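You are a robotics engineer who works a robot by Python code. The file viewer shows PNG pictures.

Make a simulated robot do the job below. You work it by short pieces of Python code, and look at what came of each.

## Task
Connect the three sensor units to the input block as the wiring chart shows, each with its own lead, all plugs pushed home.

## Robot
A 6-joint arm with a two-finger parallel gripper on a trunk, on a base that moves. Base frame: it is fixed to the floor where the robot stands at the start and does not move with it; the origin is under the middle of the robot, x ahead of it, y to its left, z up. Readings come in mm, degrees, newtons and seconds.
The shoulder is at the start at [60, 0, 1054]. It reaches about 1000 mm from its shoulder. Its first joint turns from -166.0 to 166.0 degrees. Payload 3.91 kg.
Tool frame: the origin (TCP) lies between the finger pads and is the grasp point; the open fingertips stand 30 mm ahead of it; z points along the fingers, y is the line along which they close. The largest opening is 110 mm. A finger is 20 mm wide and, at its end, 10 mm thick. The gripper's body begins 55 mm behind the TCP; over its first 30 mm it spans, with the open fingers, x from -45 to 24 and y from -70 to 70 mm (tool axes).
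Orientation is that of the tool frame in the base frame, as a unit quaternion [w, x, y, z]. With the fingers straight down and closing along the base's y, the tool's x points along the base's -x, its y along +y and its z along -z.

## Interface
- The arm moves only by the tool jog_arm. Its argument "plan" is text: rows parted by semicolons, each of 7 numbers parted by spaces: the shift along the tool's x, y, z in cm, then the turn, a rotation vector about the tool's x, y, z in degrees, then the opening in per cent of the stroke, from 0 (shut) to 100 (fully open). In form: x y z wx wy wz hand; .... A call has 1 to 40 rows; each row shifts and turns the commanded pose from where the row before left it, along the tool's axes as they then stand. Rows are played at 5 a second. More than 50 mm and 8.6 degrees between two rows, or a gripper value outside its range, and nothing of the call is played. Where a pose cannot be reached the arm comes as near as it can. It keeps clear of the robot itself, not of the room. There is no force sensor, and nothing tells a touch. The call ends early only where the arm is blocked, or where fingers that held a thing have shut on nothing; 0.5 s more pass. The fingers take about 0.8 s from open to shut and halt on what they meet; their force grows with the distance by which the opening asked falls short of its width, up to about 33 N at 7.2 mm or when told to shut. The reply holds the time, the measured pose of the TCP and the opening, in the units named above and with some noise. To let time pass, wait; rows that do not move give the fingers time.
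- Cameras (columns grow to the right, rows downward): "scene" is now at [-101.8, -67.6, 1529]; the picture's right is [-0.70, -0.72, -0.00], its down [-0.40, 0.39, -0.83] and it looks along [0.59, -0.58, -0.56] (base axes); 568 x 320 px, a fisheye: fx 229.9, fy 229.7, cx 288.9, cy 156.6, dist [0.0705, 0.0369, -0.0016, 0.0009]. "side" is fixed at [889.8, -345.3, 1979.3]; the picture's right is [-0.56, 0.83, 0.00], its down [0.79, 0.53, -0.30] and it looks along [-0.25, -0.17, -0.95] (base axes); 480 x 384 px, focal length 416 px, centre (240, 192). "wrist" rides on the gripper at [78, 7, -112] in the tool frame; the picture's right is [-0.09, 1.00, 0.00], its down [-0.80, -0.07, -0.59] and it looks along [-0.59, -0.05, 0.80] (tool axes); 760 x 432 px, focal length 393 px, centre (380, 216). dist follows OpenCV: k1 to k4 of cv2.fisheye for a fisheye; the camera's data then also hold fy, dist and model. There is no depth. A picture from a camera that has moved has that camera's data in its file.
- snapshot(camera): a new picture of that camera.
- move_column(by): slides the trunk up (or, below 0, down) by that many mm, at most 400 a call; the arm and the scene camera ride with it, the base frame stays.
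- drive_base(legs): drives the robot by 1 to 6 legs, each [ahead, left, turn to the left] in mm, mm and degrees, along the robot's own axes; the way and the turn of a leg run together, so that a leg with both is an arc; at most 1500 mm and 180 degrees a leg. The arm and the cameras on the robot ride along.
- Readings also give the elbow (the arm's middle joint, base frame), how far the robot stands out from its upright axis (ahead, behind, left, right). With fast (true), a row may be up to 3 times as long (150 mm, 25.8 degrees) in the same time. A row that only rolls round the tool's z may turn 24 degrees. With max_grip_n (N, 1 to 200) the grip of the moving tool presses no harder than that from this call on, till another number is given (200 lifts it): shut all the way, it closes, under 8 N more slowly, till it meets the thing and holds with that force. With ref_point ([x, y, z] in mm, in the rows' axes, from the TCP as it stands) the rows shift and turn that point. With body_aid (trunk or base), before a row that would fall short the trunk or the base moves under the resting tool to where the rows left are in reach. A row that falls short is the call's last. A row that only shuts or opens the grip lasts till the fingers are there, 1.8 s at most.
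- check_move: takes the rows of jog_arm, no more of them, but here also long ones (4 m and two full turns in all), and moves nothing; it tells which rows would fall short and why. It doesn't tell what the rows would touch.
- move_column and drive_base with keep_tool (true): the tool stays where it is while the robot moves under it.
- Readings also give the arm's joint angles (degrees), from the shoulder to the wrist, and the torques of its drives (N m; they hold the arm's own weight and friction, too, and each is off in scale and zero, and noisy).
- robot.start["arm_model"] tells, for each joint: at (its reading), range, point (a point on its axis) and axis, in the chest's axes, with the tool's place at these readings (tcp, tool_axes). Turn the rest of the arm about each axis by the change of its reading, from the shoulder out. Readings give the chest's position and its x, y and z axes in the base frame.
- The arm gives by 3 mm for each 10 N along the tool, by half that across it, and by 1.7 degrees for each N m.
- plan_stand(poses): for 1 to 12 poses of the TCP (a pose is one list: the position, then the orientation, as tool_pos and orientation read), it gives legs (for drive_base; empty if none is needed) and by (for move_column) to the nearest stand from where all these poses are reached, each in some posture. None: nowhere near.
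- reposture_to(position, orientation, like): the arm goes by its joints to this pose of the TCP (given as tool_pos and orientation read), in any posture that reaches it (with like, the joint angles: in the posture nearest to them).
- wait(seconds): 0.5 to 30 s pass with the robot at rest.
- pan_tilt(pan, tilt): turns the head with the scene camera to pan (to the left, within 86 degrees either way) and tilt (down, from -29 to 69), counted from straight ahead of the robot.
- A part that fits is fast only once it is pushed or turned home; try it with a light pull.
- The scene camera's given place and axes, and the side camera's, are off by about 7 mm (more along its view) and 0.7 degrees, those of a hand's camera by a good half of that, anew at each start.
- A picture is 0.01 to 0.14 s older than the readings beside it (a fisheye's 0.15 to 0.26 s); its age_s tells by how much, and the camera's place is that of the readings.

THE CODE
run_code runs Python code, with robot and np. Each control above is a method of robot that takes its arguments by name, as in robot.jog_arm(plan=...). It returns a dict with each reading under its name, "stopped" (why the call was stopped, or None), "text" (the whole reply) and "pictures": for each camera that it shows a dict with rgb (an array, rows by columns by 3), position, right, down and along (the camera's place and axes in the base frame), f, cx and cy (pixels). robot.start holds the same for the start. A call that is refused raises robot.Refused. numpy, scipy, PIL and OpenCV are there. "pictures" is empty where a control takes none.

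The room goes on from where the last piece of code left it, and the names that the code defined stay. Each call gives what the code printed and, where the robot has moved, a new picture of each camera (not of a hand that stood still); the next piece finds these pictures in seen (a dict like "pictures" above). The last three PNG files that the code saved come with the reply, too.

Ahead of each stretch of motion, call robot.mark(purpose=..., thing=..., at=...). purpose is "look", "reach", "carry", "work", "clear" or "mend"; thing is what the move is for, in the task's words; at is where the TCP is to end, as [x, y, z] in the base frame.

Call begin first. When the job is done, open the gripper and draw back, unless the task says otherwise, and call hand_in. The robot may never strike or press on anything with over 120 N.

Request:
begin()

```text
The code runs in /workdir/runs/start0.
time: 0.0
tool_pos: [275.3, -303.4, 1226.5]
orientation: [0.0, 0.0, 1.0, 0.001]
opening: 109.8
joint angles: [44.6, 7.6, 0.0, 83.2, 0.0, 89.2, -44.6]
joint torques: [0.71, -10.79, -0.08, -9.38, -1.18, 0.03, 0.08]
elbow: [68.4, -7.9, 1486.0]
trunk travel left (down, up): [-469.0, 71.0]
robot x, y, heading: [0.2, 0.1, 0.3]
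stands out: [368.0, 280.0, 280.0, 375.0]
chest position: [0.5, -1.0, 1053.6]
chest axes: [[1.0, 0.0, 0.0], [0.0, 1.0, 0.0007], [0.0, -0.0007, 1.0]]
head pan, tilt: [-44.3, 34.2]
at 0 s; pictures: scene, wrist, side
```

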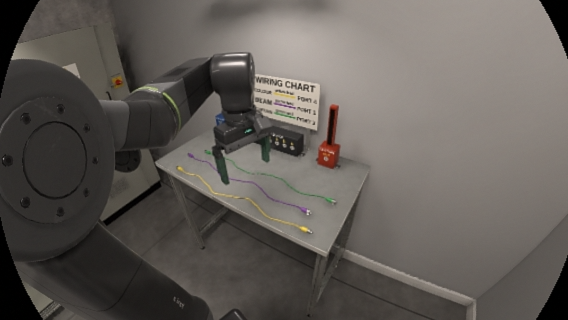

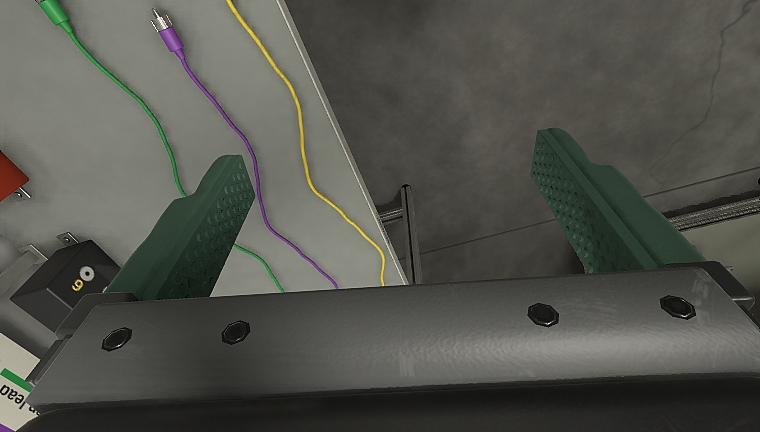

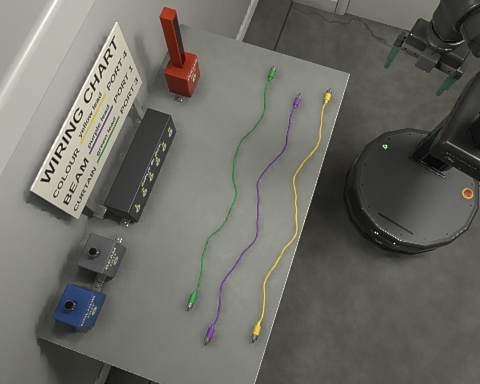

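```python
from PIL import Image
import cv2, json
S=robot.start
print(S.keys())
print(S['text'])
print(S['arm_model'])
for k,p in S['pictures'].items():
    print(k,{a:b for a,b in p.items() if a!='rgb'})
def up(p,box,s,name):
    im=Image.fromarray(p['rgb'] if isinstance(p,dict) else p).crop(box)
    im=im.resize((int(im.width*s),int(im.height*s)),Image.LANCZOS); im.save(name)
up(S['pictures']['side'],(0,0,360,384),4,'a.png')
up(S['pictures']['scene'],(140,60,390,260),6,'b.png')
```

```text
dict_keys(['stopped', 'text', 'time', 'tool_pos', 'orientation', 'opening', 'joint angles', 'joint torques', 'elbow', 'trunk travel left (down, up)', 'robot x, y, heading', 'stands out', 'chest position', 'chest axes', 'head pan, tilt', 'pictures', 'arm_model'])
time: 0.0
tool_pos: [275.3, -303.4, 1226.5]
orientation: [0.0, 0.0, 1.0, 0.001]
opening: 109.8
joint angles: [44.6, 7.6, 0.0, 83.2, 0.0, 89.2, -44.6]
joint torques: [0.71, -10.79, -0.08, -9.38, -1.18, 0.03, 0.08]
elbow: [68.4, -7.9, 1486.0]
trunk travel left (down, up): [-469.0, 71.0]
robot x, y, heading: [0.2, 0.1, 0.3]
stands out: [368.0, 280.0, 280.0, 375.0]
chest position: [0.5, -1.0, 1053.6]
chest axes: [[1.0, 0.0, 0.0], [0.0, 1.0, 0.0007], [0.0, -0.0007, 1.0]]
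head pan, tilt: [-44.3, 34.2]
{'at': [44.59, 7.63, 0.0, 83.2, -0.01, 89.17, -44.59], 'range': [[-164.0, 164.0], [-84.0, 118.0], [0.0, 0.0], [2.0, 152.0], [-164.0, 164.0], [-115.0, 115.0], [-172.0, 172.0]], 'point': [[60.0, 0.6, -179.9], [60.0, 0.7, 0.1], [72.2, -11.2, 128.0], [65.3, -4.3, 433.0], [146.9, -84.7, 381.3], [275.5, -302.9, 377.9], [275.5, -302.9, 307.9]], 'axis': [[0.0, -0.0007, -1.0], [0.702, 0.7122, -0.0005], [0.0, 0.0, 0.0], [0.702, 0.7122, -0.0005], [0.7121, -0.7019, -0.014], [0.702, 0.7122, -0.0006], [0.0, -0.0008, -1.0]], 'slides': [False, False, False, False, False, False, False], 'tcp': [275.5, -303.0, 172.9], 'tool_axes': [[-1.0, 0.0, 0.0], [0.0, 1.0, -0.0008], [0.0, -0.0008, -1.0]]}
scene {'position': array([-101.8,  -67.6, 1529. ]), 'right': array([-6.986e-01, -7.155e-01, -5.000e-04]), 'down': array([-0.4018,  0.3928, -0.8272]), 'along': array([ 0.5921, -0.5777, -0.5619]), 'f': 229.9, 'cx': 288.9, 'cy': 156.6, 'fy': 229.7, 'dist': array([ 0.0705,  0.0369, -0.0016,  0.0009]), 'model': 'fisheye', 'age_s': 0.214}
wrist {'position': array([ 197.2, -297.4, 1337.4]), 'right': array([8.780e-02, 9.961e-01, 5.000e-04]), 'down': array([ 0.8015, -0.071 ,  0.5937]), 'along': array([ 0.5914, -0.0517, -0.8047]), 'f': 393.4, 'cx': 380.0, 'cy': 216.0, 'age_s': 0.017}
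side {'position': array([ 889.8, -345.3, 1979.3]), 'right': array([-0.5564,  0.8309,  0.    ]), 'down': array([ 0.7934,  0.5313, -0.2969]), 'along': array([-0.2467, -0.1652, -0.9549]), 'f': 416.0, 'cx': 240.0, 'cy': 192.0, 'age_s': 0.096}
at 0 s; pictures: a.png, b.png
```

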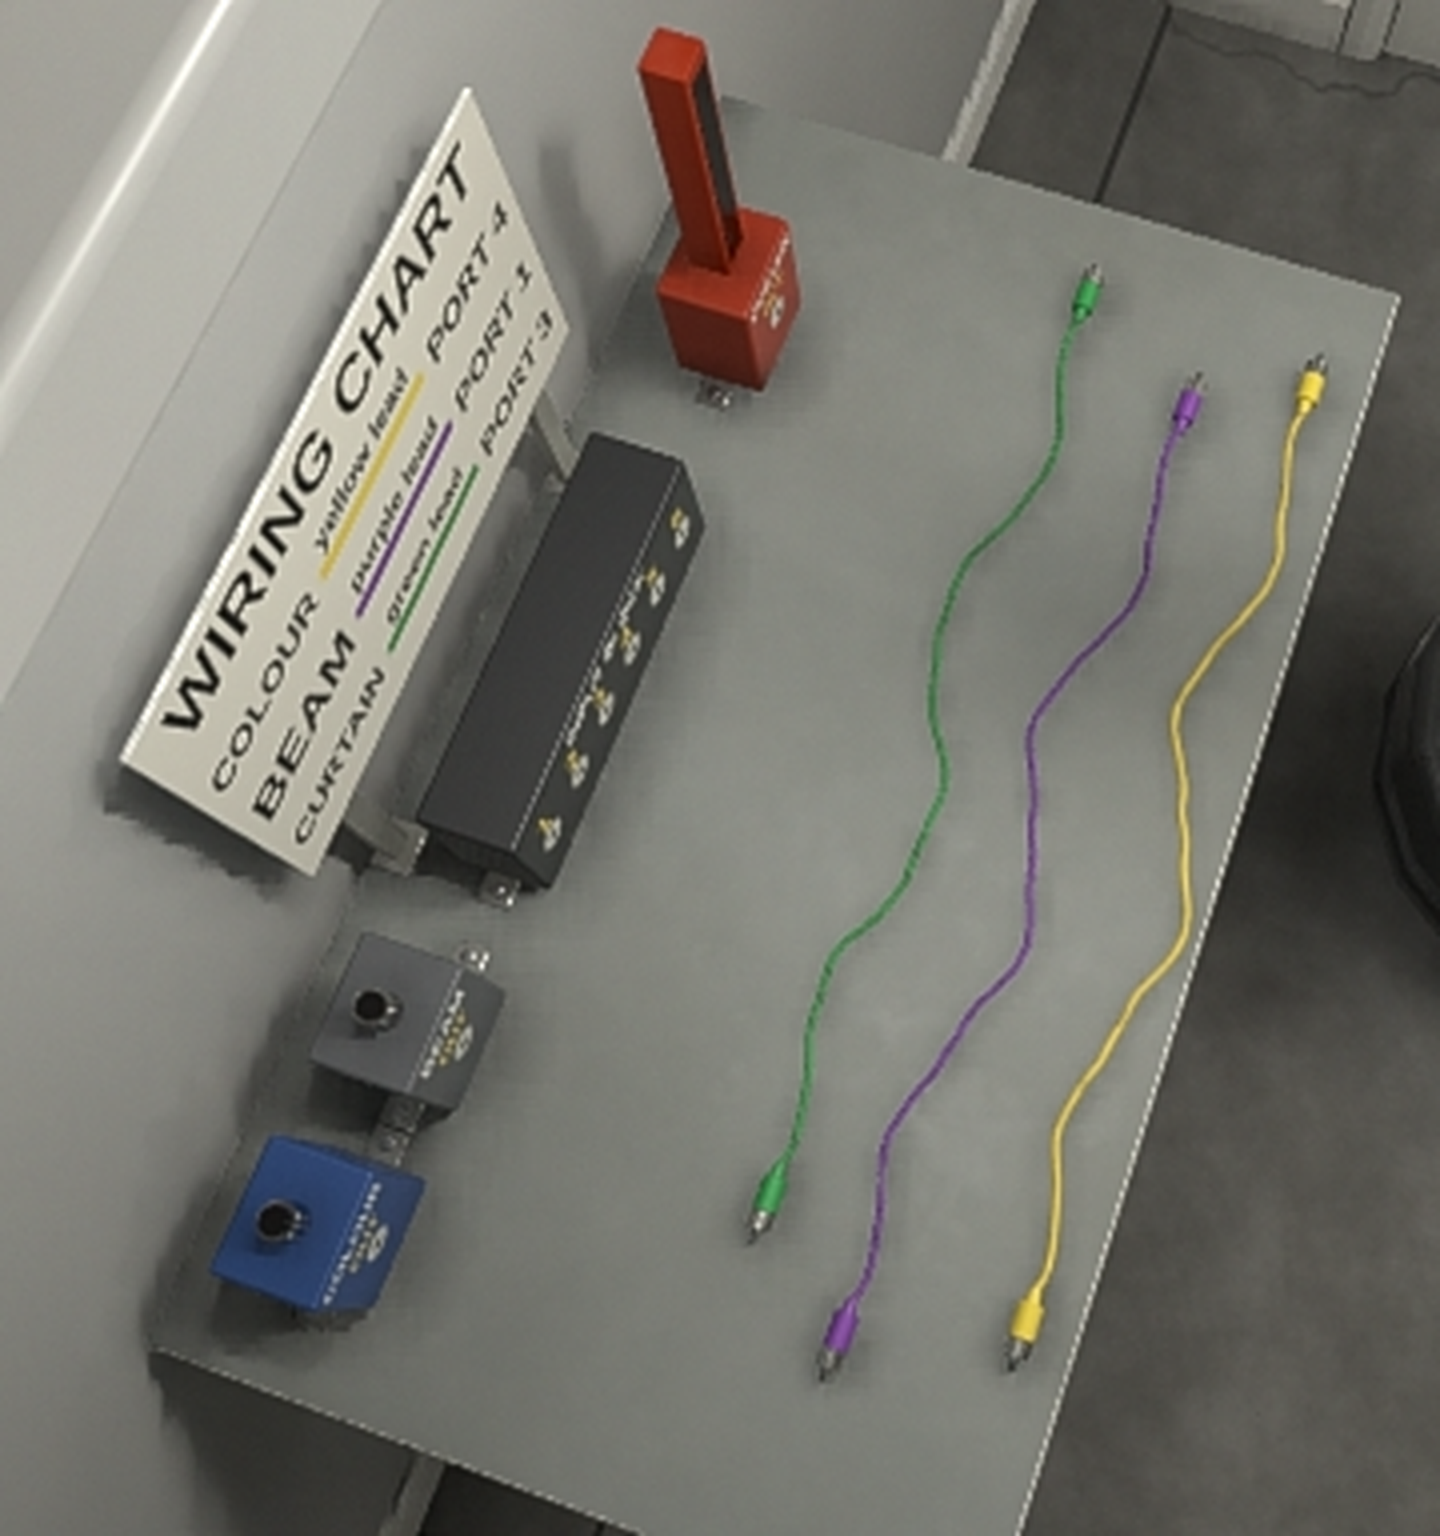

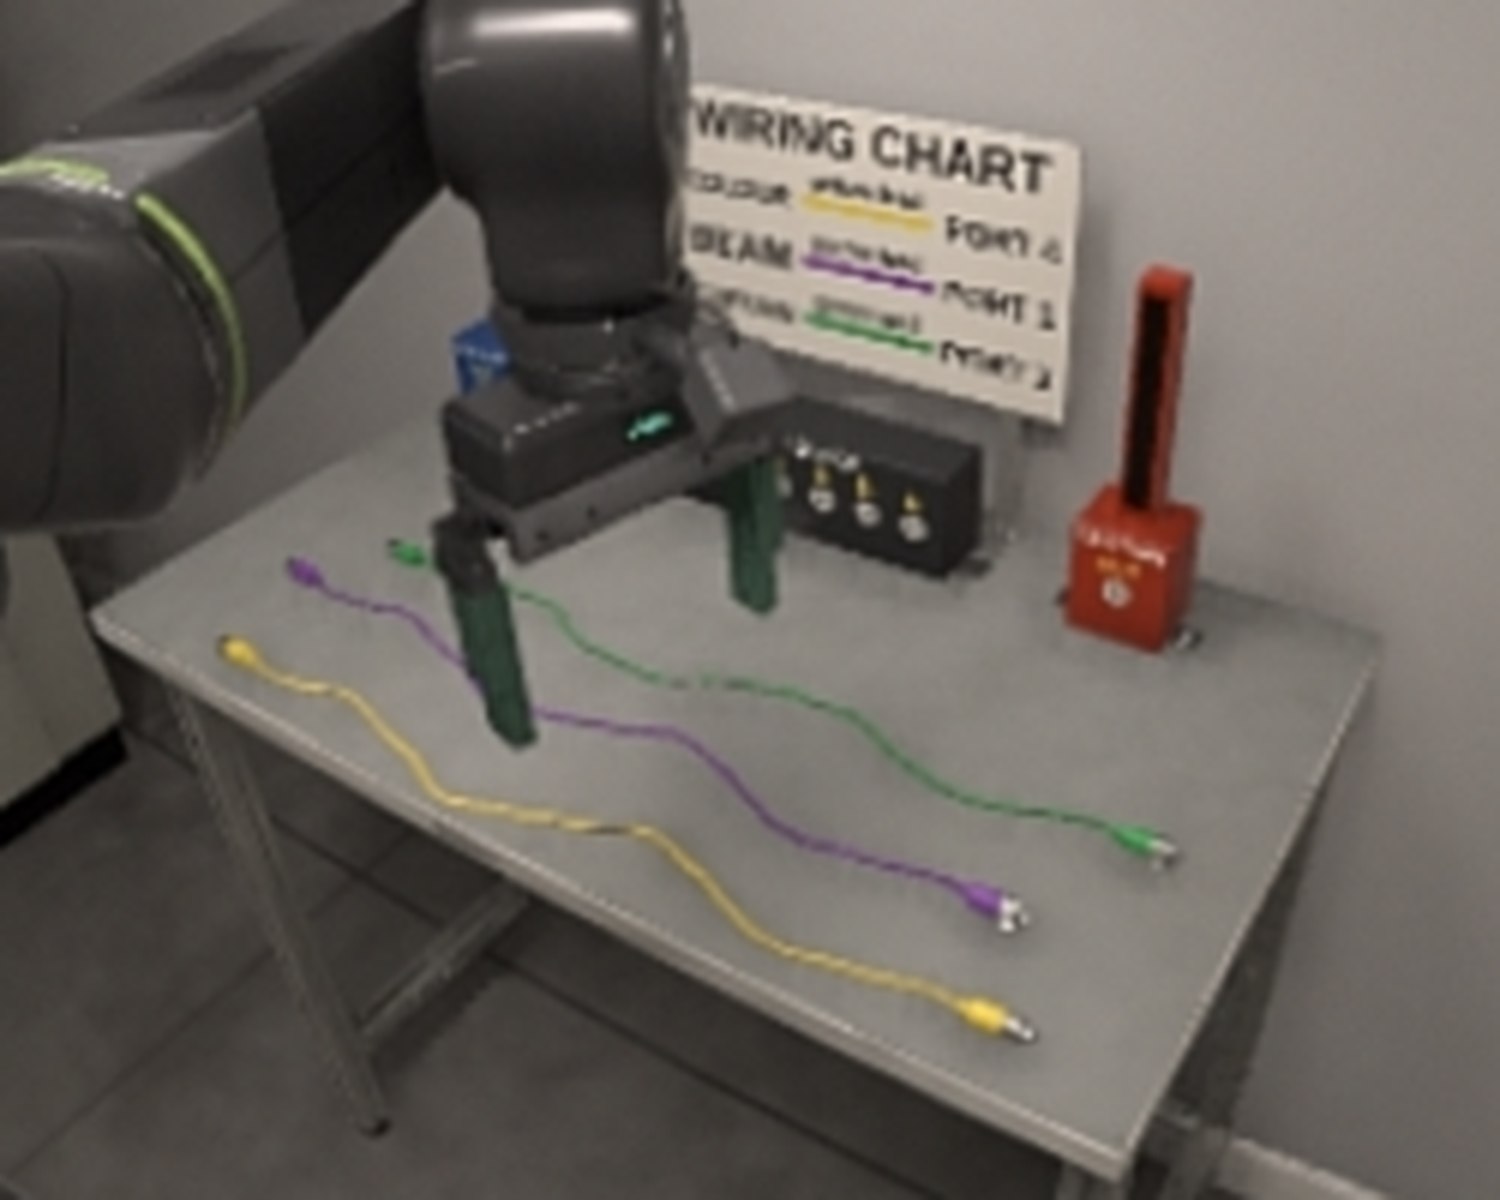

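```python
from scipy.spatial.transform import Rotation as Rot
from scipy.optimize import least_squares
np.set_printoptions(precision=2,suppress=True,linewidth=160)
def ray(p,u,v):
    if p.get('model')=='fisheye':
        x=(u-p['cx'])/p['f']; y=(v-p['cy'])/p['fy']; td=np.hypot(x,y); k=p['dist']; t=td
        for i in range(30):
            t=t-(t*(1+k[0]*t**2+k[1]*t**4+k[2]*t**6+k[3]*t**8)-td)/(1+3*k[0]*t**2+5*k[1]*t**4+7*k[2]*t**6+9*k[3]*t**8)
        d=np.array([np.sin(t)*x/td,np.sin(t)*y/td,np.cos(t)])
    else:
        d=np.array([(u-p['cx'])/p['f'],(v-p['cy'])/p['f'],1.])
    w=d[0]*p['right']+d[1]*p['down']+d[2]*p['along']
    return np.array(p['position'],float),w/np.linalg.norm(w)
def proj(p,X):
    d=np.array(X,float)-p['position']; x,y,z=d@p['right'],d@p['down'],d@p['along']
    if p.get('model')=='fisheye':
        r=np.hypot(x,y); t=np.arctan2(r,z); k=p['dist']; td=t*(1+k[0]*t**2+k[1]*t**4+k[2]*t**6+k[3]*t**8)
        return np.stack([p['cx']+p['f']*td*x/r,p['cy']+p['fy']*td*y/r],-1)
    return np.stack([p['cx']+p['f']*x/z,p['cy']+p['f']*y/z],-1)
def tri(obs):
    A=np.zeros((3,3));b=np.zeros(3)
    for p,u,v in obs:
        o,d=ray(p,u,v);M=np.eye(3)-np.outer(d,d);A+=M;b+=M@o
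    X=np.linalg.solve(A,b)
    return X,[np.round(proj(p,X)-[u,v],1) for p,u,v in obs]
def onz(p,u,v,z):
    o,d=ray(p,u,v);return o+d*(z-o[2])/d[2]
def snap(cam,n=1):
    ims=[]
    for i in range(n):
        r=robot.snapshot(camera=cam); p=r['pictures'][cam]; ims.append(p['rgb'].astype(float))
    p=dict(p); p['rgb']=np.clip(np.mean(ims,0),0,255).astype(np.uint8); p['r']={k:v for k,v in r.items() if k!='pictures'}
    return p
side0=snap('side',6); scene0=snap('scene',6); wr0=snap('wrist',4)
print(wr0['r']['text'])
up(side0,(30,0,230,200),7,'a.png')
up(side0,(30,180,280,384),6,'b.png')
up(wr0,(0,0,420,432),3,'c.png')
```

```text
taken
at 0 s; pictures: a.png, b.png, c.png
```

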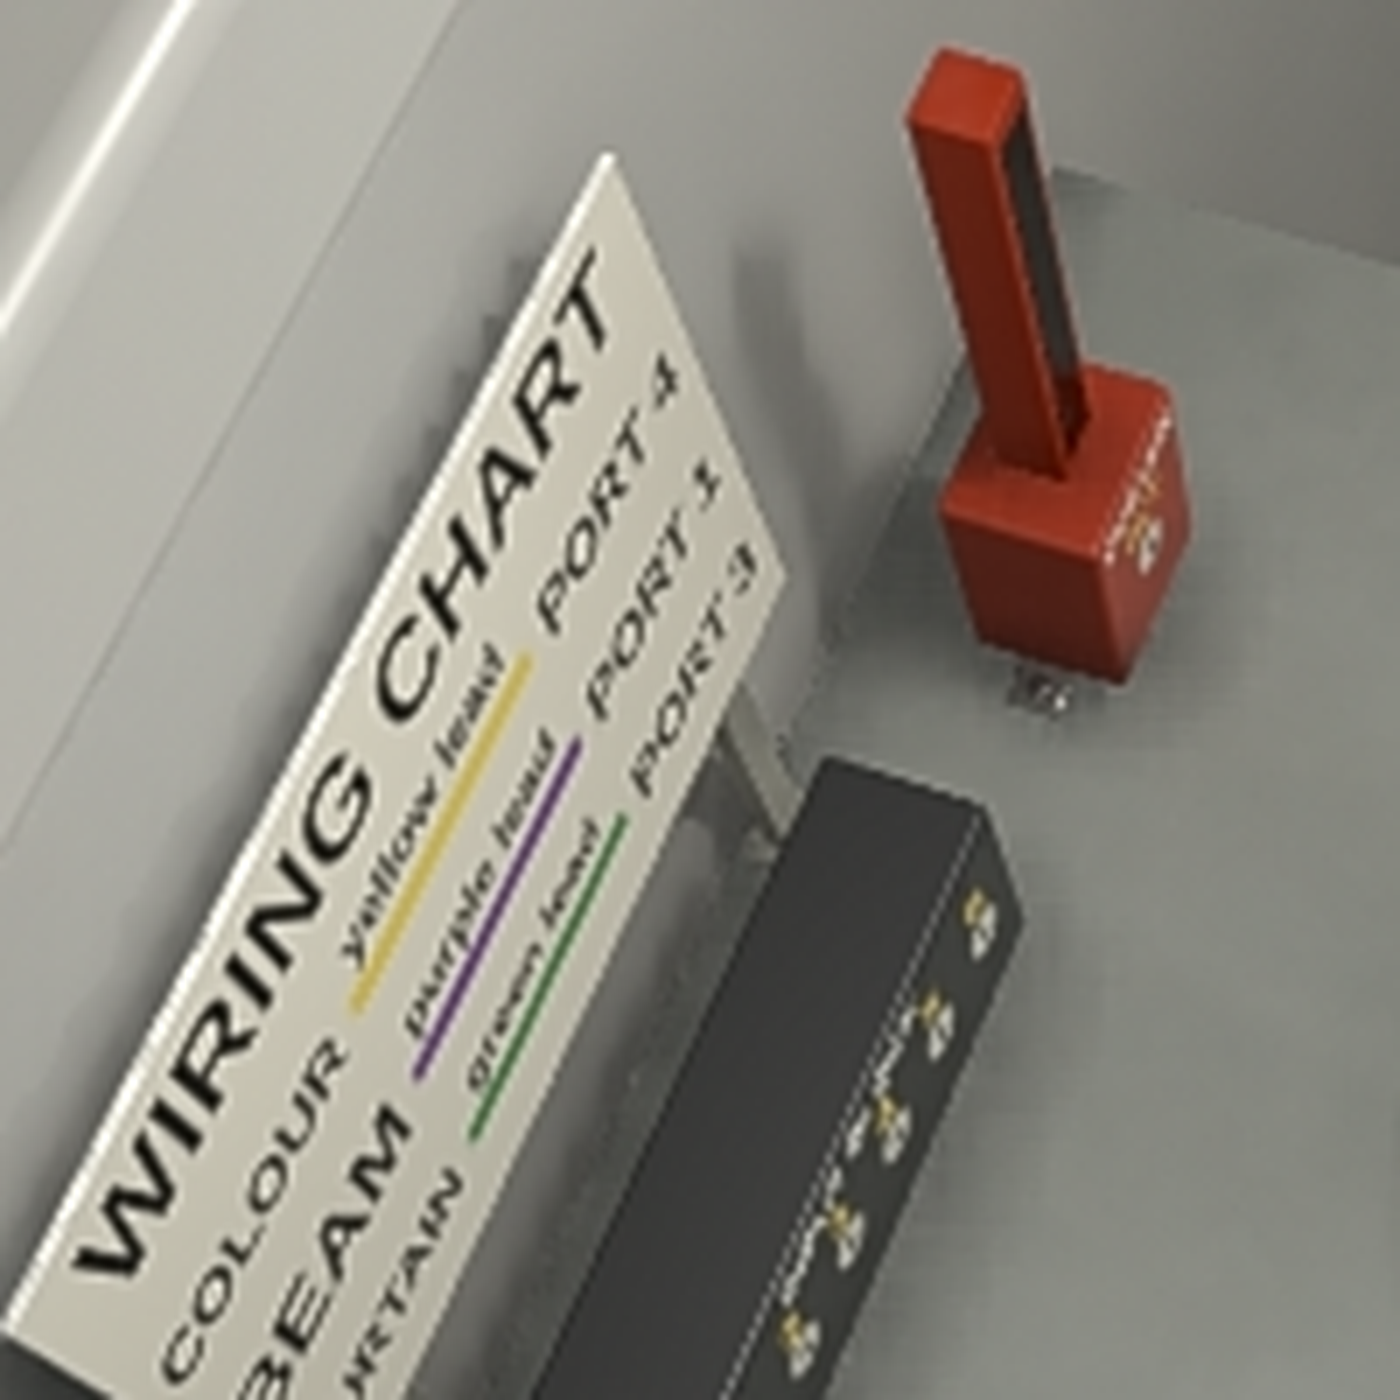

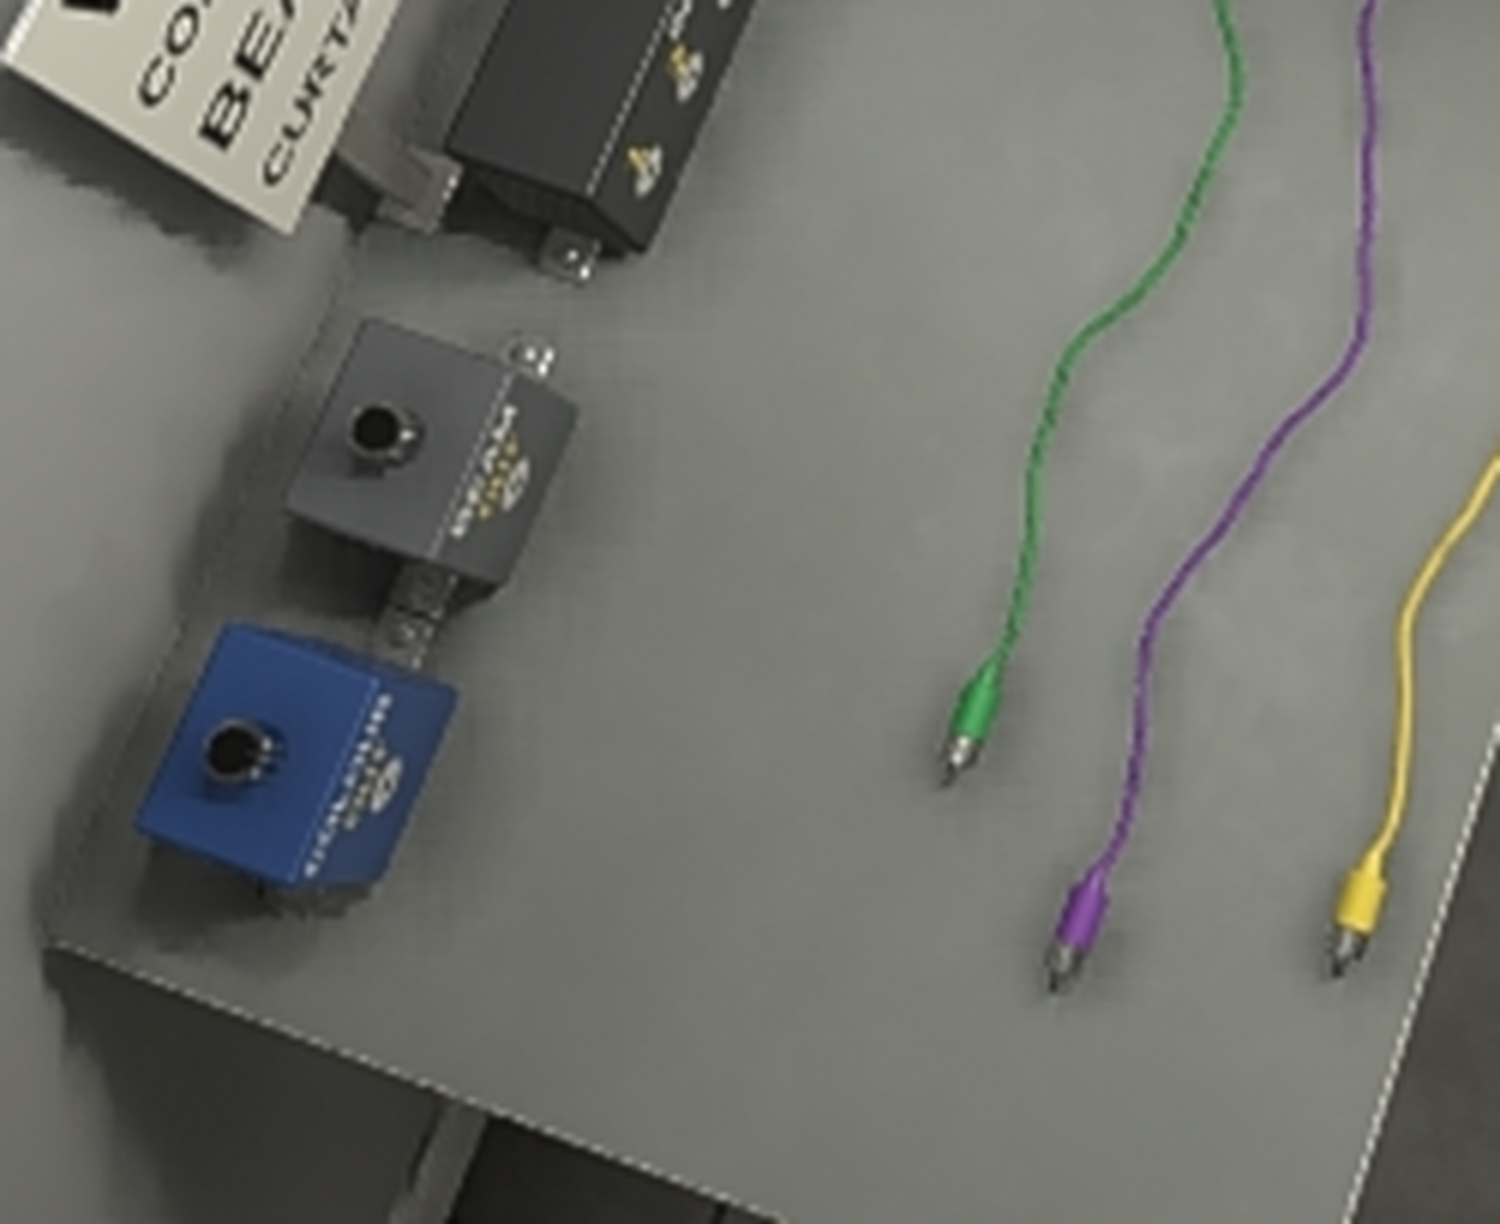

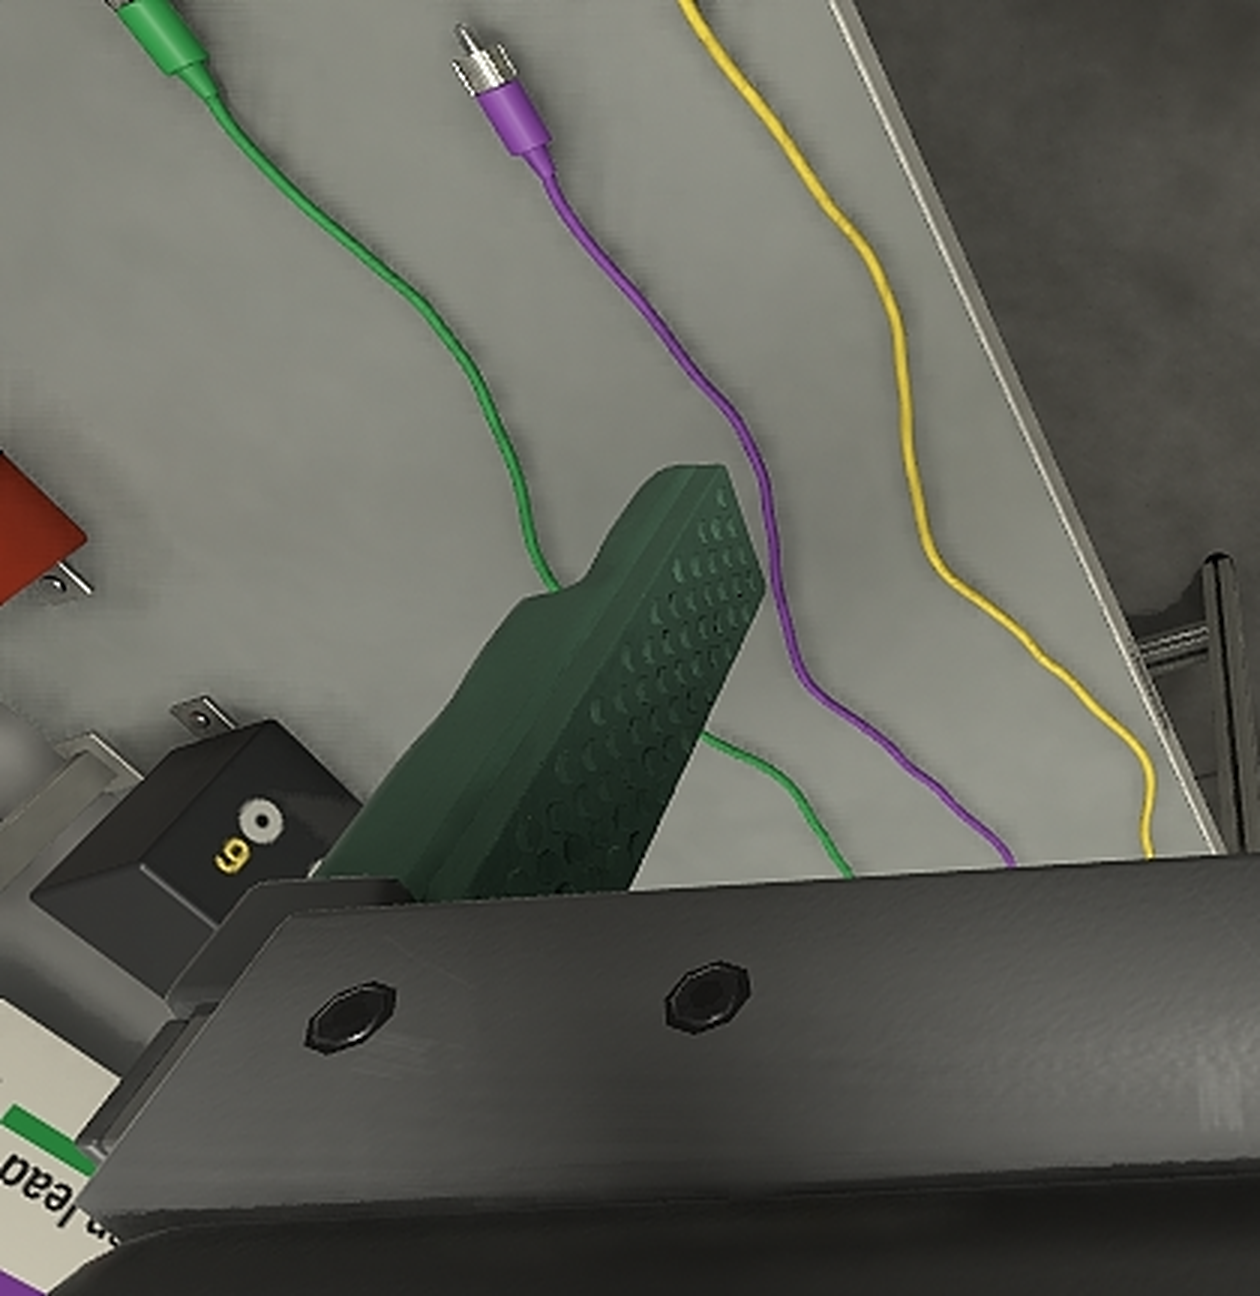

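```python
sd=lambda x,y:(side0,x/4,y/4)
sc=lambda x,y:(scene0,140+x/6,60+y/6)
wr=lambda x,y:(wr0,x/3,y/3)
sa=lambda x,y:(side0,30+x/7,y/7)
sb=lambda x,y:(side0,30+x/6,180+y/6)
pts={
'purpleR body':[sd(1188,407),sc(982,899),wr(514,119)],
'purpleR tip':[sd(1200,372),wr(459,25)],
'greenR body':[sd(1087,298),sc(1132,840),wr(163,35)],
'yellowR body':[sd(1311,387),sc(983,1014)],
'greenL body':[sd(771,1192),sc(408,553)],
'purpleL body':[sd(841,1330),sc(306,573)],
'yellowL body':[sd(1026,1320),sc(238,652)],
'table corner FR':[sd(1399,297),sc(1122,1155)],
'table corner BR':[sd(722,97),sc(1380,632)],
'port6':[sa(985,930),sc(913,527),wr(262,821)],
'port5':[sa(940,1035),sc(867,513)],
'port4':[sa(894,1138),sc(822,498)],
'curtain':[sa(1150,545),sc(1116,593)],
'block FR bottom':[sa(1024,920),sc(942,577),wr(275,720)],
'block FR top':[sa(982,805),sc(945,481),wr(145,865)],
'block BR top':[sa(828,756),sc(982,447),wr(30,897)],
'red FL bottom':[sa(1125,684),sc(1066,625),wr(88,540)],
'chart TR':[sa(612,155),sc(1080,142)],
'chart BR':[sa(788,575),sc(1060,424)],
}
for k,o in pts.items():
    X,e=tri(o);print(k,X,e)
```

```text
purpleR body [ 282.03 -538.29  875.25] [array([2.8, 3.8]), array([ 3.2, -0.6]), array([-2.,  5.])]
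purpleR tip [ 244.19 -554.89  863.95] [array([1.2, 2.4]), array([-8.4, -2.2])]
greenR body [ 246.   -650.6   874.59] [array([2.7, 4. ]), array([ 3.5, -0.7]), array([-0.4,  6.9])]
yellowR body [ 220.64 -471.68  879.43] [array([2.2, 3.9]), array([ 3.3, -1.8])]
greenL body [ 913.08 -466.55  880.27] [array([2.8, 3.6]), array([ 2. , -0.8])]
purpleL body [ 956.36 -382.27  876.57] [array([2.7, 3.4]), array([ 1.9, -0.6])]
yellowL body [ 886.62 -287.96  875.4 ] [array([3.2, 3.5]), array([ 2.2, -0.6])]
table corner FR [ 105.55 -459.07  864.53] [array([1.6, 3.2]), array([ 2.8, -1.6])]
table corner BR [ 252.76 -995.04  871.32] [array([1.2, 3.7]), array([ 1.8, -1.3])]
port6 [ 584.05 -776.23  914.17] [array([2.1, 3.6]), array([ 2.3, -0.2]), array([-0.8,  3.8])]
port5 [ 631.11 -763.63  917.88] [array([1.8, 3.4]), array([ 1.7, -1. ])]
port4 [ 675.81 -752.09  918.52] [array([1.9, 3.4]), array([ 1.7, -1. ])]
curtain [ 407.32 -823.12  917.79] [array([1.6, 3.8]), array([ 2. , -1.3])]
block FR bottom [ 557.56 -784.43  869.1 ] [array([2.1, 3.3]), array([2.2, 0.3]), array([-1.8,  5. ])]
block FR top [ 558.48 -786.44  966.27] [array([2.2, 4.1]), array([ 2.3, -0.3]), array([-1.7,  3.7])]
block BR top [ 574.32 -849.26  967.4 ] [array([2. , 3.7]), array([ 2.3, -0.3]), array([-0.1,  4.2])]
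red FL bottom [ 444.21 -814.69  866.05] [array([2. , 3.7]), array([ 2.4, -0.4]), array([-1.2,  3.8])]
chart TR [ 533.77 -894.95 1237.23] [array([1.3, 3.8]), array([ 1.3, -1.1])]
chart BR [ 531.38 -894.76  995.39] [array([1.8, 4.2]), array([ 1.9, -1.3])]
at 0 s; pictures: none, as the robot has not moved
```

```python
print(wr0['r'])
print(S['orientation'],S['tool_pos'])
for i in range(6):
    p=robot.snapshot(camera='wrist')['pictures']['wrist']; print(p['position'],np.round(p['right'],4).tolist(),np.round(p['along'],4).tolist(),p['age_s'])
U=np.array([0.965,0.262,0]);U/=np.linalg.norm(U);V=np.array([U[1],-U[0],0]);Z=np.array([0,0,1.])
def uv(X): return np.array([X@U,X@V,X[2]])
soc={}
for k,(p,u,v) in {'p3':sa(847,1241),'p2':sa(803,1346),'p1':sb(648,172),'beam':sb(514,483),'colour':sb(385,785),'p4':sa(894,1138),'curtain':sa(1150,545)}.items():
    soc[k]=onz(p,u+2.2,v+3.6,917);print(k,soc[k],uv(soc[k]))
plug={}
for k,a,b in [('gL',(786,1160),(752,1243)),('pL',(856,1298),(823,1381)),('yL',(1039,1288),(1011,1370)),('gR',(1078,323),(1096,264)),('pR',(1178,433),(1200,372)),('yR',(1303,413),(1321,353))]:
    A=onz(side0,a[0]/4+2.6,a[1]/4+3.7,877);B=onz(side0,b[0]/4+2.6,b[1]/4+3.7,877);d=B-A
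    plug[k]=(A+d*0.42,np.degrees(np.arctan2(d[1],d[0])));print(k,plug[k],np.linalg.norm(d),uv(plug[k][0]))
up(wr0,(480,100,760,320),5,'a.png')
up(side0,(340,0,480,270),5,'b.png')
```

```text
{'stopped': None, 'text': 'taken', 'taken': ''}
[0.0, 0.0, 1.0, 0.001] [275.3, -303.4, 1226.5]
[ 197.2 -297.4 1337.4] [0.0878, 0.9961, 0.0005] [0.5914, -0.0517, -0.8047] 0.017
[ 197.2 -297.4 1337.4] [0.0878, 0.9961, 0.0005] [0.5914, -0.0517, -0.8047] 0.017
[ 197.2 -297.4 1337.4] [0.0878, 0.9961, 0.0005] [0.5914, -0.0517, -0.8047] 0.017
[ 197.2 -297.4 1337.4] [0.0878, 0.9961, 0.0005] [0.5914, -0.0517, -0.8047] 0.017
[ 197.2 -297.4 1337.4] [0.0878, 0.9961, 0.0005] [0.5914, -0.0517, -0.8047] 0.017
[ 197.2 -297.4 1337.4] [0.0878, 0.9961, 0.0005] [0.5914, -0.0517, -0.8047] 0.017
p3 [ 719.51 -741.03  917.  ] [500.21 903.66 917.  ]
p2 [ 762.47 -729.28  917.  ] [544.75 903.58 917.  ]
p1 [ 808.09 -716.42  917.  ] [592.14 903.12 917.  ]
beam [ 946.97 -679.99  917.  ] [735.72 904.35 917.  ]
colour [1072.15 -646.7   917.  ] [865.25 905.03 917.  ]
p4 [ 675.58 -751.57  917.  ] [455.05 902.33 917.  ]
curtain [ 405.55 -822.23  917.  ] [175.94 899.77 917.  ]
gL (array([ 914.53, -465.84,  877.  ]), np.float64(12.416773059372714)) 55.13599786513253 [760.52 689.19 877.  ]
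pL (array([ 957.97, -380.52,  877.  ]), np.float64(11.926631709695384)) 52.78176126282311 [824.79 618.23 877.  ]
yL (array([ 888.33, -287.62,  877.  ]), np.float64(13.271564316801653)) 51.85615607475981 [781.93 510.33 877.  ]
gR (array([ 247.36, -651.39,  877.  ]), np.float64(-162.407789782443)) 53.42141439210239 [ 68.05 693.45 877.  ]
pR (array([ 283.64, -539.04,  877.  ]), np.float64(-166.22128140106562)) 54.015365794216834 [132.49 594.52 877.  ]
yR (array([ 218.61, -471.25,  877.  ]), np.float64(-164.52335164025544)) 52.997396269182964 [ 87.5  512.07 877.  ]
at 0 s; pictures: a.png, b.png
```

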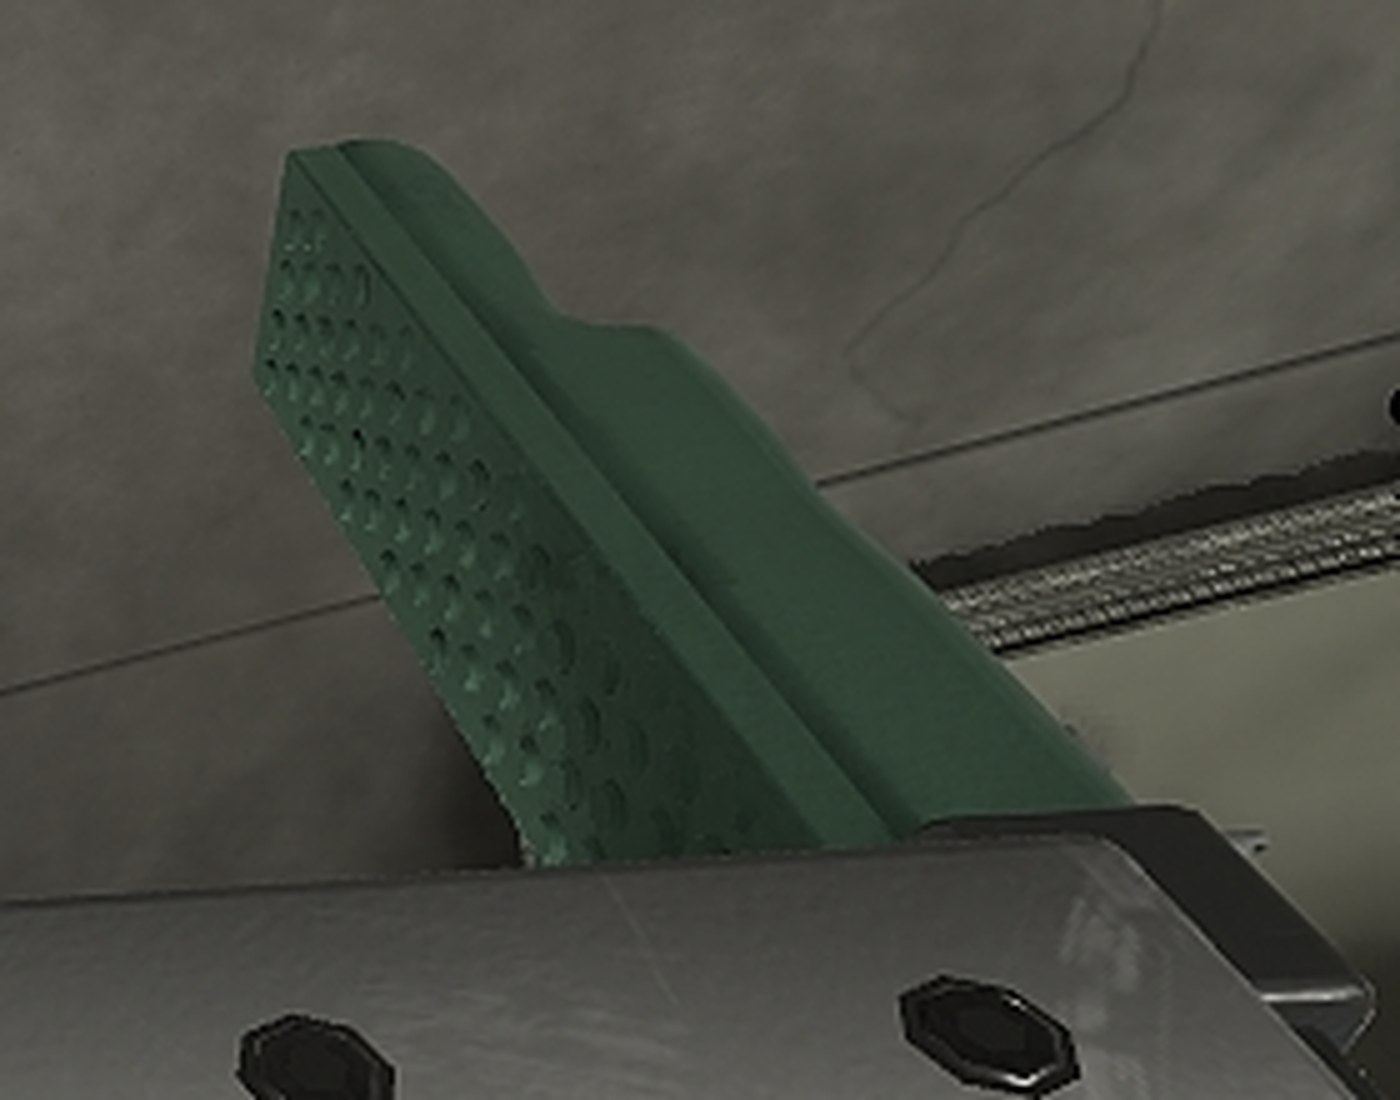

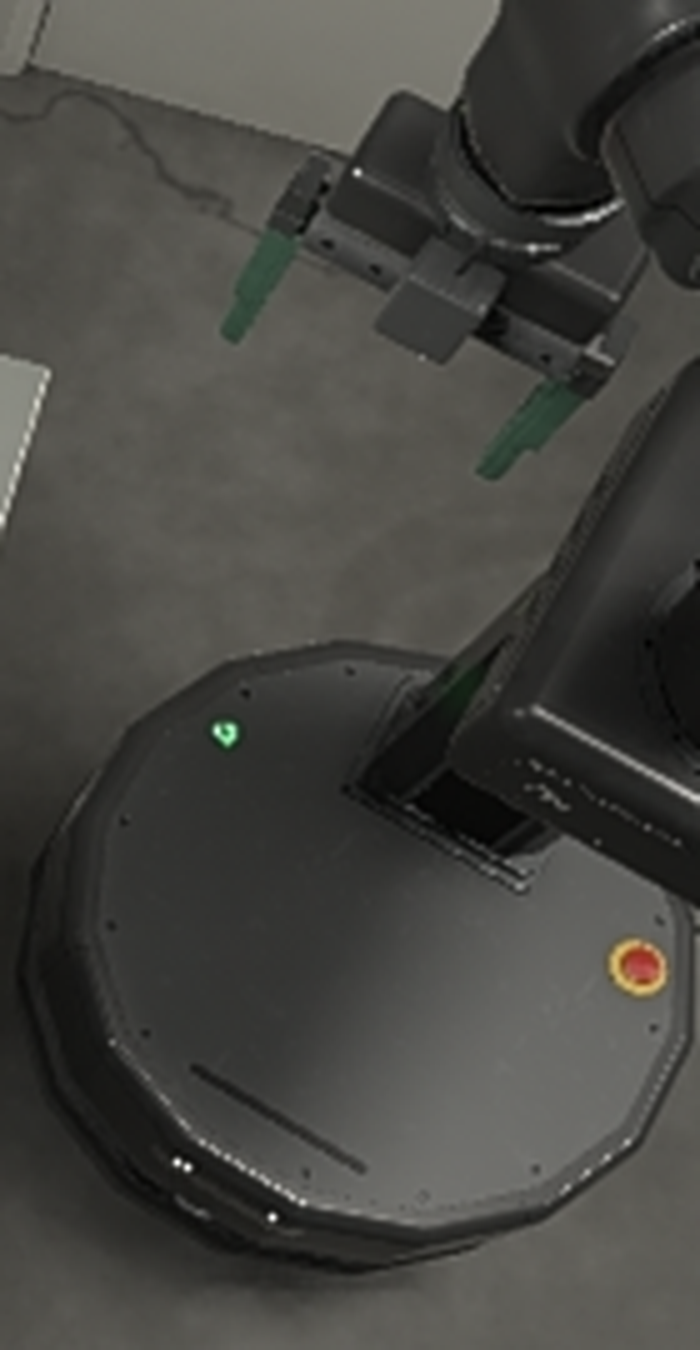

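```python
AM=S['arm_model']
def fk(q,chest=np.array([0.5,-1,1053.6])):
    T=np.eye(4);P=[]
    for i in range(7):
        a=np.array(AM['axis'][i]);pt=np.array(AM['point'][i]);P.append(T[:3,:3]@pt+T[:3,3]+chest)
        if np.linalg.norm(a)<.5: continue
        R=Rot.from_rotvec(a/np.linalg.norm(a)*np.radians(q[i]-AM['at'][i])).as_matrix()
        M=np.eye(4);M[:3,:3]=R;M[:3,3]=pt-R@pt;T=T@M
    return T[:3,:3]@np.array(AM['tcp'])+T[:3,3]+chest,T[:3,:3]@np.array(AM['tool_axes']).T,P
def ik(p,R,chest,q0=None):
    q0=np.array(AM['at'] if q0 is None else q0)
    def f(q):
        a,b,_=fk(q,chest);return np.r_[a-p,300*Rot.from_matrix(b.T@R).as_rotvec(),q[2]]
    r=least_squares(f,q0);return r.x,np.linalg.norm(r.fun)
def RT(yaw,tilt):
    d=np.array([np.cos(np.radians(yaw)),np.sin(np.radians(yaw)),0]);t=np.radians(tilt)
    z=-Z*np.cos(t)+d*np.sin(t);x=-d*np.cos(t)-Z*np.sin(t);return np.stack([x,np.cross(z,x),z],1)
YAW=np.degrees(np.arctan2(V[1],V[0]));print(YAW)
for chest in [np.array([430,0,1053.6])]:
  for k,(X,y) in list(plug.items())+[(k,(X-30*V,YAW)) for k,X in soc.items()]:
    R=RT(y,20);q,e=ik(X-22*R[:,2],R,chest);print(k,q,round(e,2))
# wrist camera in tool frame
def qR(q): return Rot.from_quat([q[1],q[2],q[3],q[0]]).as_matrix()
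R0=qR(S['orientation']);p0=np.array(S['tool_pos'])
Rc=np.stack([wr0['right'],wr0['down'],wr0['along']],1)
print(R0.T@(wr0['position']-p0));print((R0.T@Rc).round(4).tolist())
for pt in [(10,55,30),(-10,55,30),(10,-55,30),(-10,-55,30),(0,0,22),(-35,0,10)]:
    print(pt,proj(wr0,p0+R0@np.array(pt)))
print(480+290/5,100+152/5,480+254/5,100+378/5,724/3,465/3,765/3,590/3)
```

```text
-74.81021283021663
gL [ 48.41  55.09  -0.    66.14  22.62  51.01 -73.98] 0.0
pL [ 39.21  51.53  -0.    74.    22.62  43.92 -66.09] 0.0
yL [ 36.08  42.09   0.    94.27  28.07  33.54 -71.54] 0.0
gR [ 99.73  61.81   0.    60.06 -23.03  51.02  76.16] 0.0
pR [ 98.08  50.72   0.    86.15 -30.01  39.43  90.92] 0.0
yR [107.24  47.    -0.    95.38 -33.96  31.04  85.63] 0.0
p3 [66.92 60.56 -0.   51.67 -3.61 48.04  9.84] 0.0
p2 [63.16 61.    0.   51.05 -5.28 48.49 14.47] 0.0
p1 [59.24 61.85 -0.   49.57 -6.92 49.5  19.18] 0.0
beam [ 48.27  67.76   0.    37.7  -10.48  56.98  30.9 ] 0.0
colour [ 39.75  79.98  -0.    11.81 -11.9   72.02  37.13] 0.0
p4 [70.77 60.31  0.   51.86 -1.85 47.93  5.04] 0.0
curtain [ 93.82  68.79  -0.    32.23   7.36  60.25 -21.61] 0.0
[  78.1     6.22 -110.89]
[[-0.0878, -0.8015, -0.5914], [0.9961, -0.0698, -0.0533], [0.0015, -0.5938, 0.8046]]
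(10, 55, 30) [522.68 131.38]
(-10, 55, 30) [516.56 176.24]
(10, -55, 30) [242.61 153.79]
(-10, -55, 30) [256.34 195.53]
(0, 0, 22) [382.2  175.28]
(-35, 0, 10) [389.36 262.15]
538.0 130.4 530.8 175.6 241.33333333333334 155.0 255.0 196.66666666666666
at 0 s; pictures: none, as the robot has not moved
```

```python
robot.mark(purpose="reach",thing="green lead's plug (stand at the middle of the table)",at=[755,-303,1226])
r=robot.drive_base(legs=[[480,0,0]]);print(r['text'])
last=r
```

```text
time: 2.7
tool_pos: [757.8, -306.2, 1226.3]
orientation: [-0.001, 0.001, 1.0, 0.001]
opening: 109.8
joint angles: [44.6, 7.7, 0.0, 83.1, 0.0, 89.2, -44.6]
joint torques: [1.23, -11.91, -0.16, -9.25, -1.16, 0.07, 0.03]
elbow: [545.3, -6.2, 1484.9]
trunk travel left (down, up): [-469.0, 71.0]
robot x, y, heading: [483.6, -0.1, -0.1]
stands out: [371.0, 280.0, 280.0, 375.0]
chest position: [482.6, -0.8, 1054.1]
chest axes: [[1.0, -0.0025, -0.0018], [0.0025, 1.0, 0.0007], [0.0018, -0.0007, 1.0]]
head pan, tilt: [-44.3, 34.2]
at 3 s; pictures: scene, wrist, side
```

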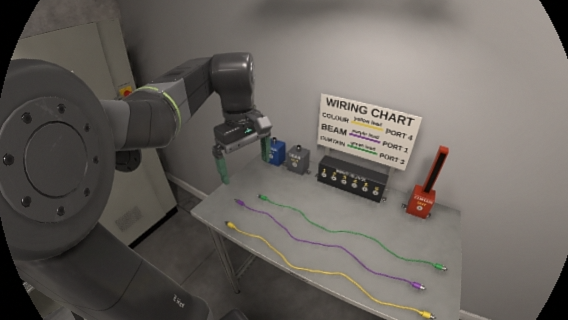

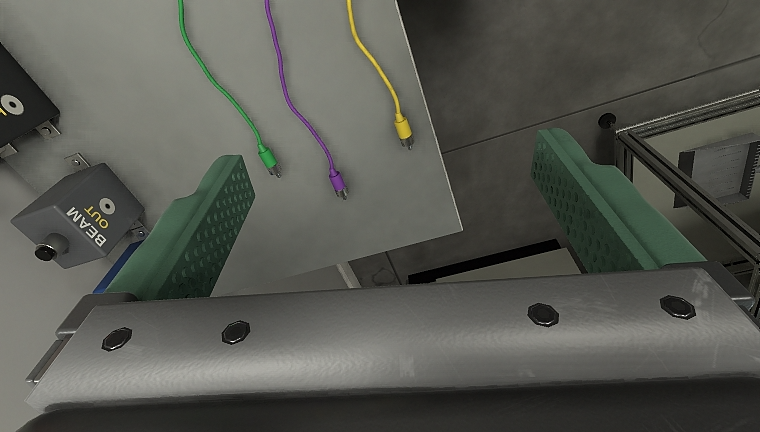

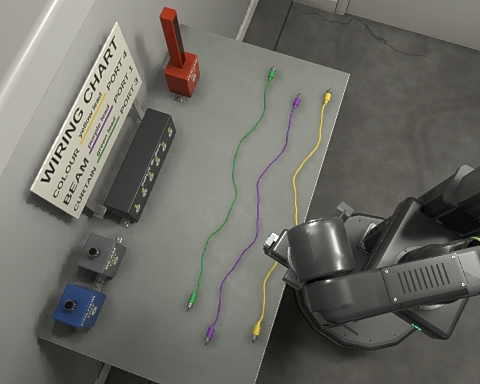

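```python
wr1=snap('wrist',4);scene1=snap('scene',4)
print({k:v for k,v in wr1.items() if k!='rgb'})
print({k:v for k,v in seen['wrist'].items() if k!='rgb'})
print(np.abs(wr1['rgb'].astype(int)-seen['wrist']['rgb']).mean())
up(wr1,(240,90,480,250),6,'a.png')
up(wr1,(0,60,180,280),6,'b.png')
up(scene1,(180,80,480,320),5,'c.png')
```

```text
{'position': array([ 678.3, -299.3, 1336.2]), 'right': array([0.09, 1.  , 0.  ]), 'down': array([ 0.8 , -0.07,  0.59]), 'along': array([ 0.59, -0.05, -0.81]), 'f': 393.4, 'cx': 380.0, 'cy': 216.0, 'age_s': 0.046, 'r': {'stopped': None, 'text': 'taken', 'taken': ''}}
{'position': array([ 678.3, -299.3, 1336.2]), 'right': array([0.09, 1.  , 0.  ]), 'down': array([ 0.8 , -0.07,  0.59]), 'along': array([ 0.59, -0.05, -0.81]), 'f': 393.4, 'cx': 380.0, 'cy': 216.0, 'age_s': 0.046}
3.618638320337882
at 3 s; pictures: a.png, b.png, c.png
```

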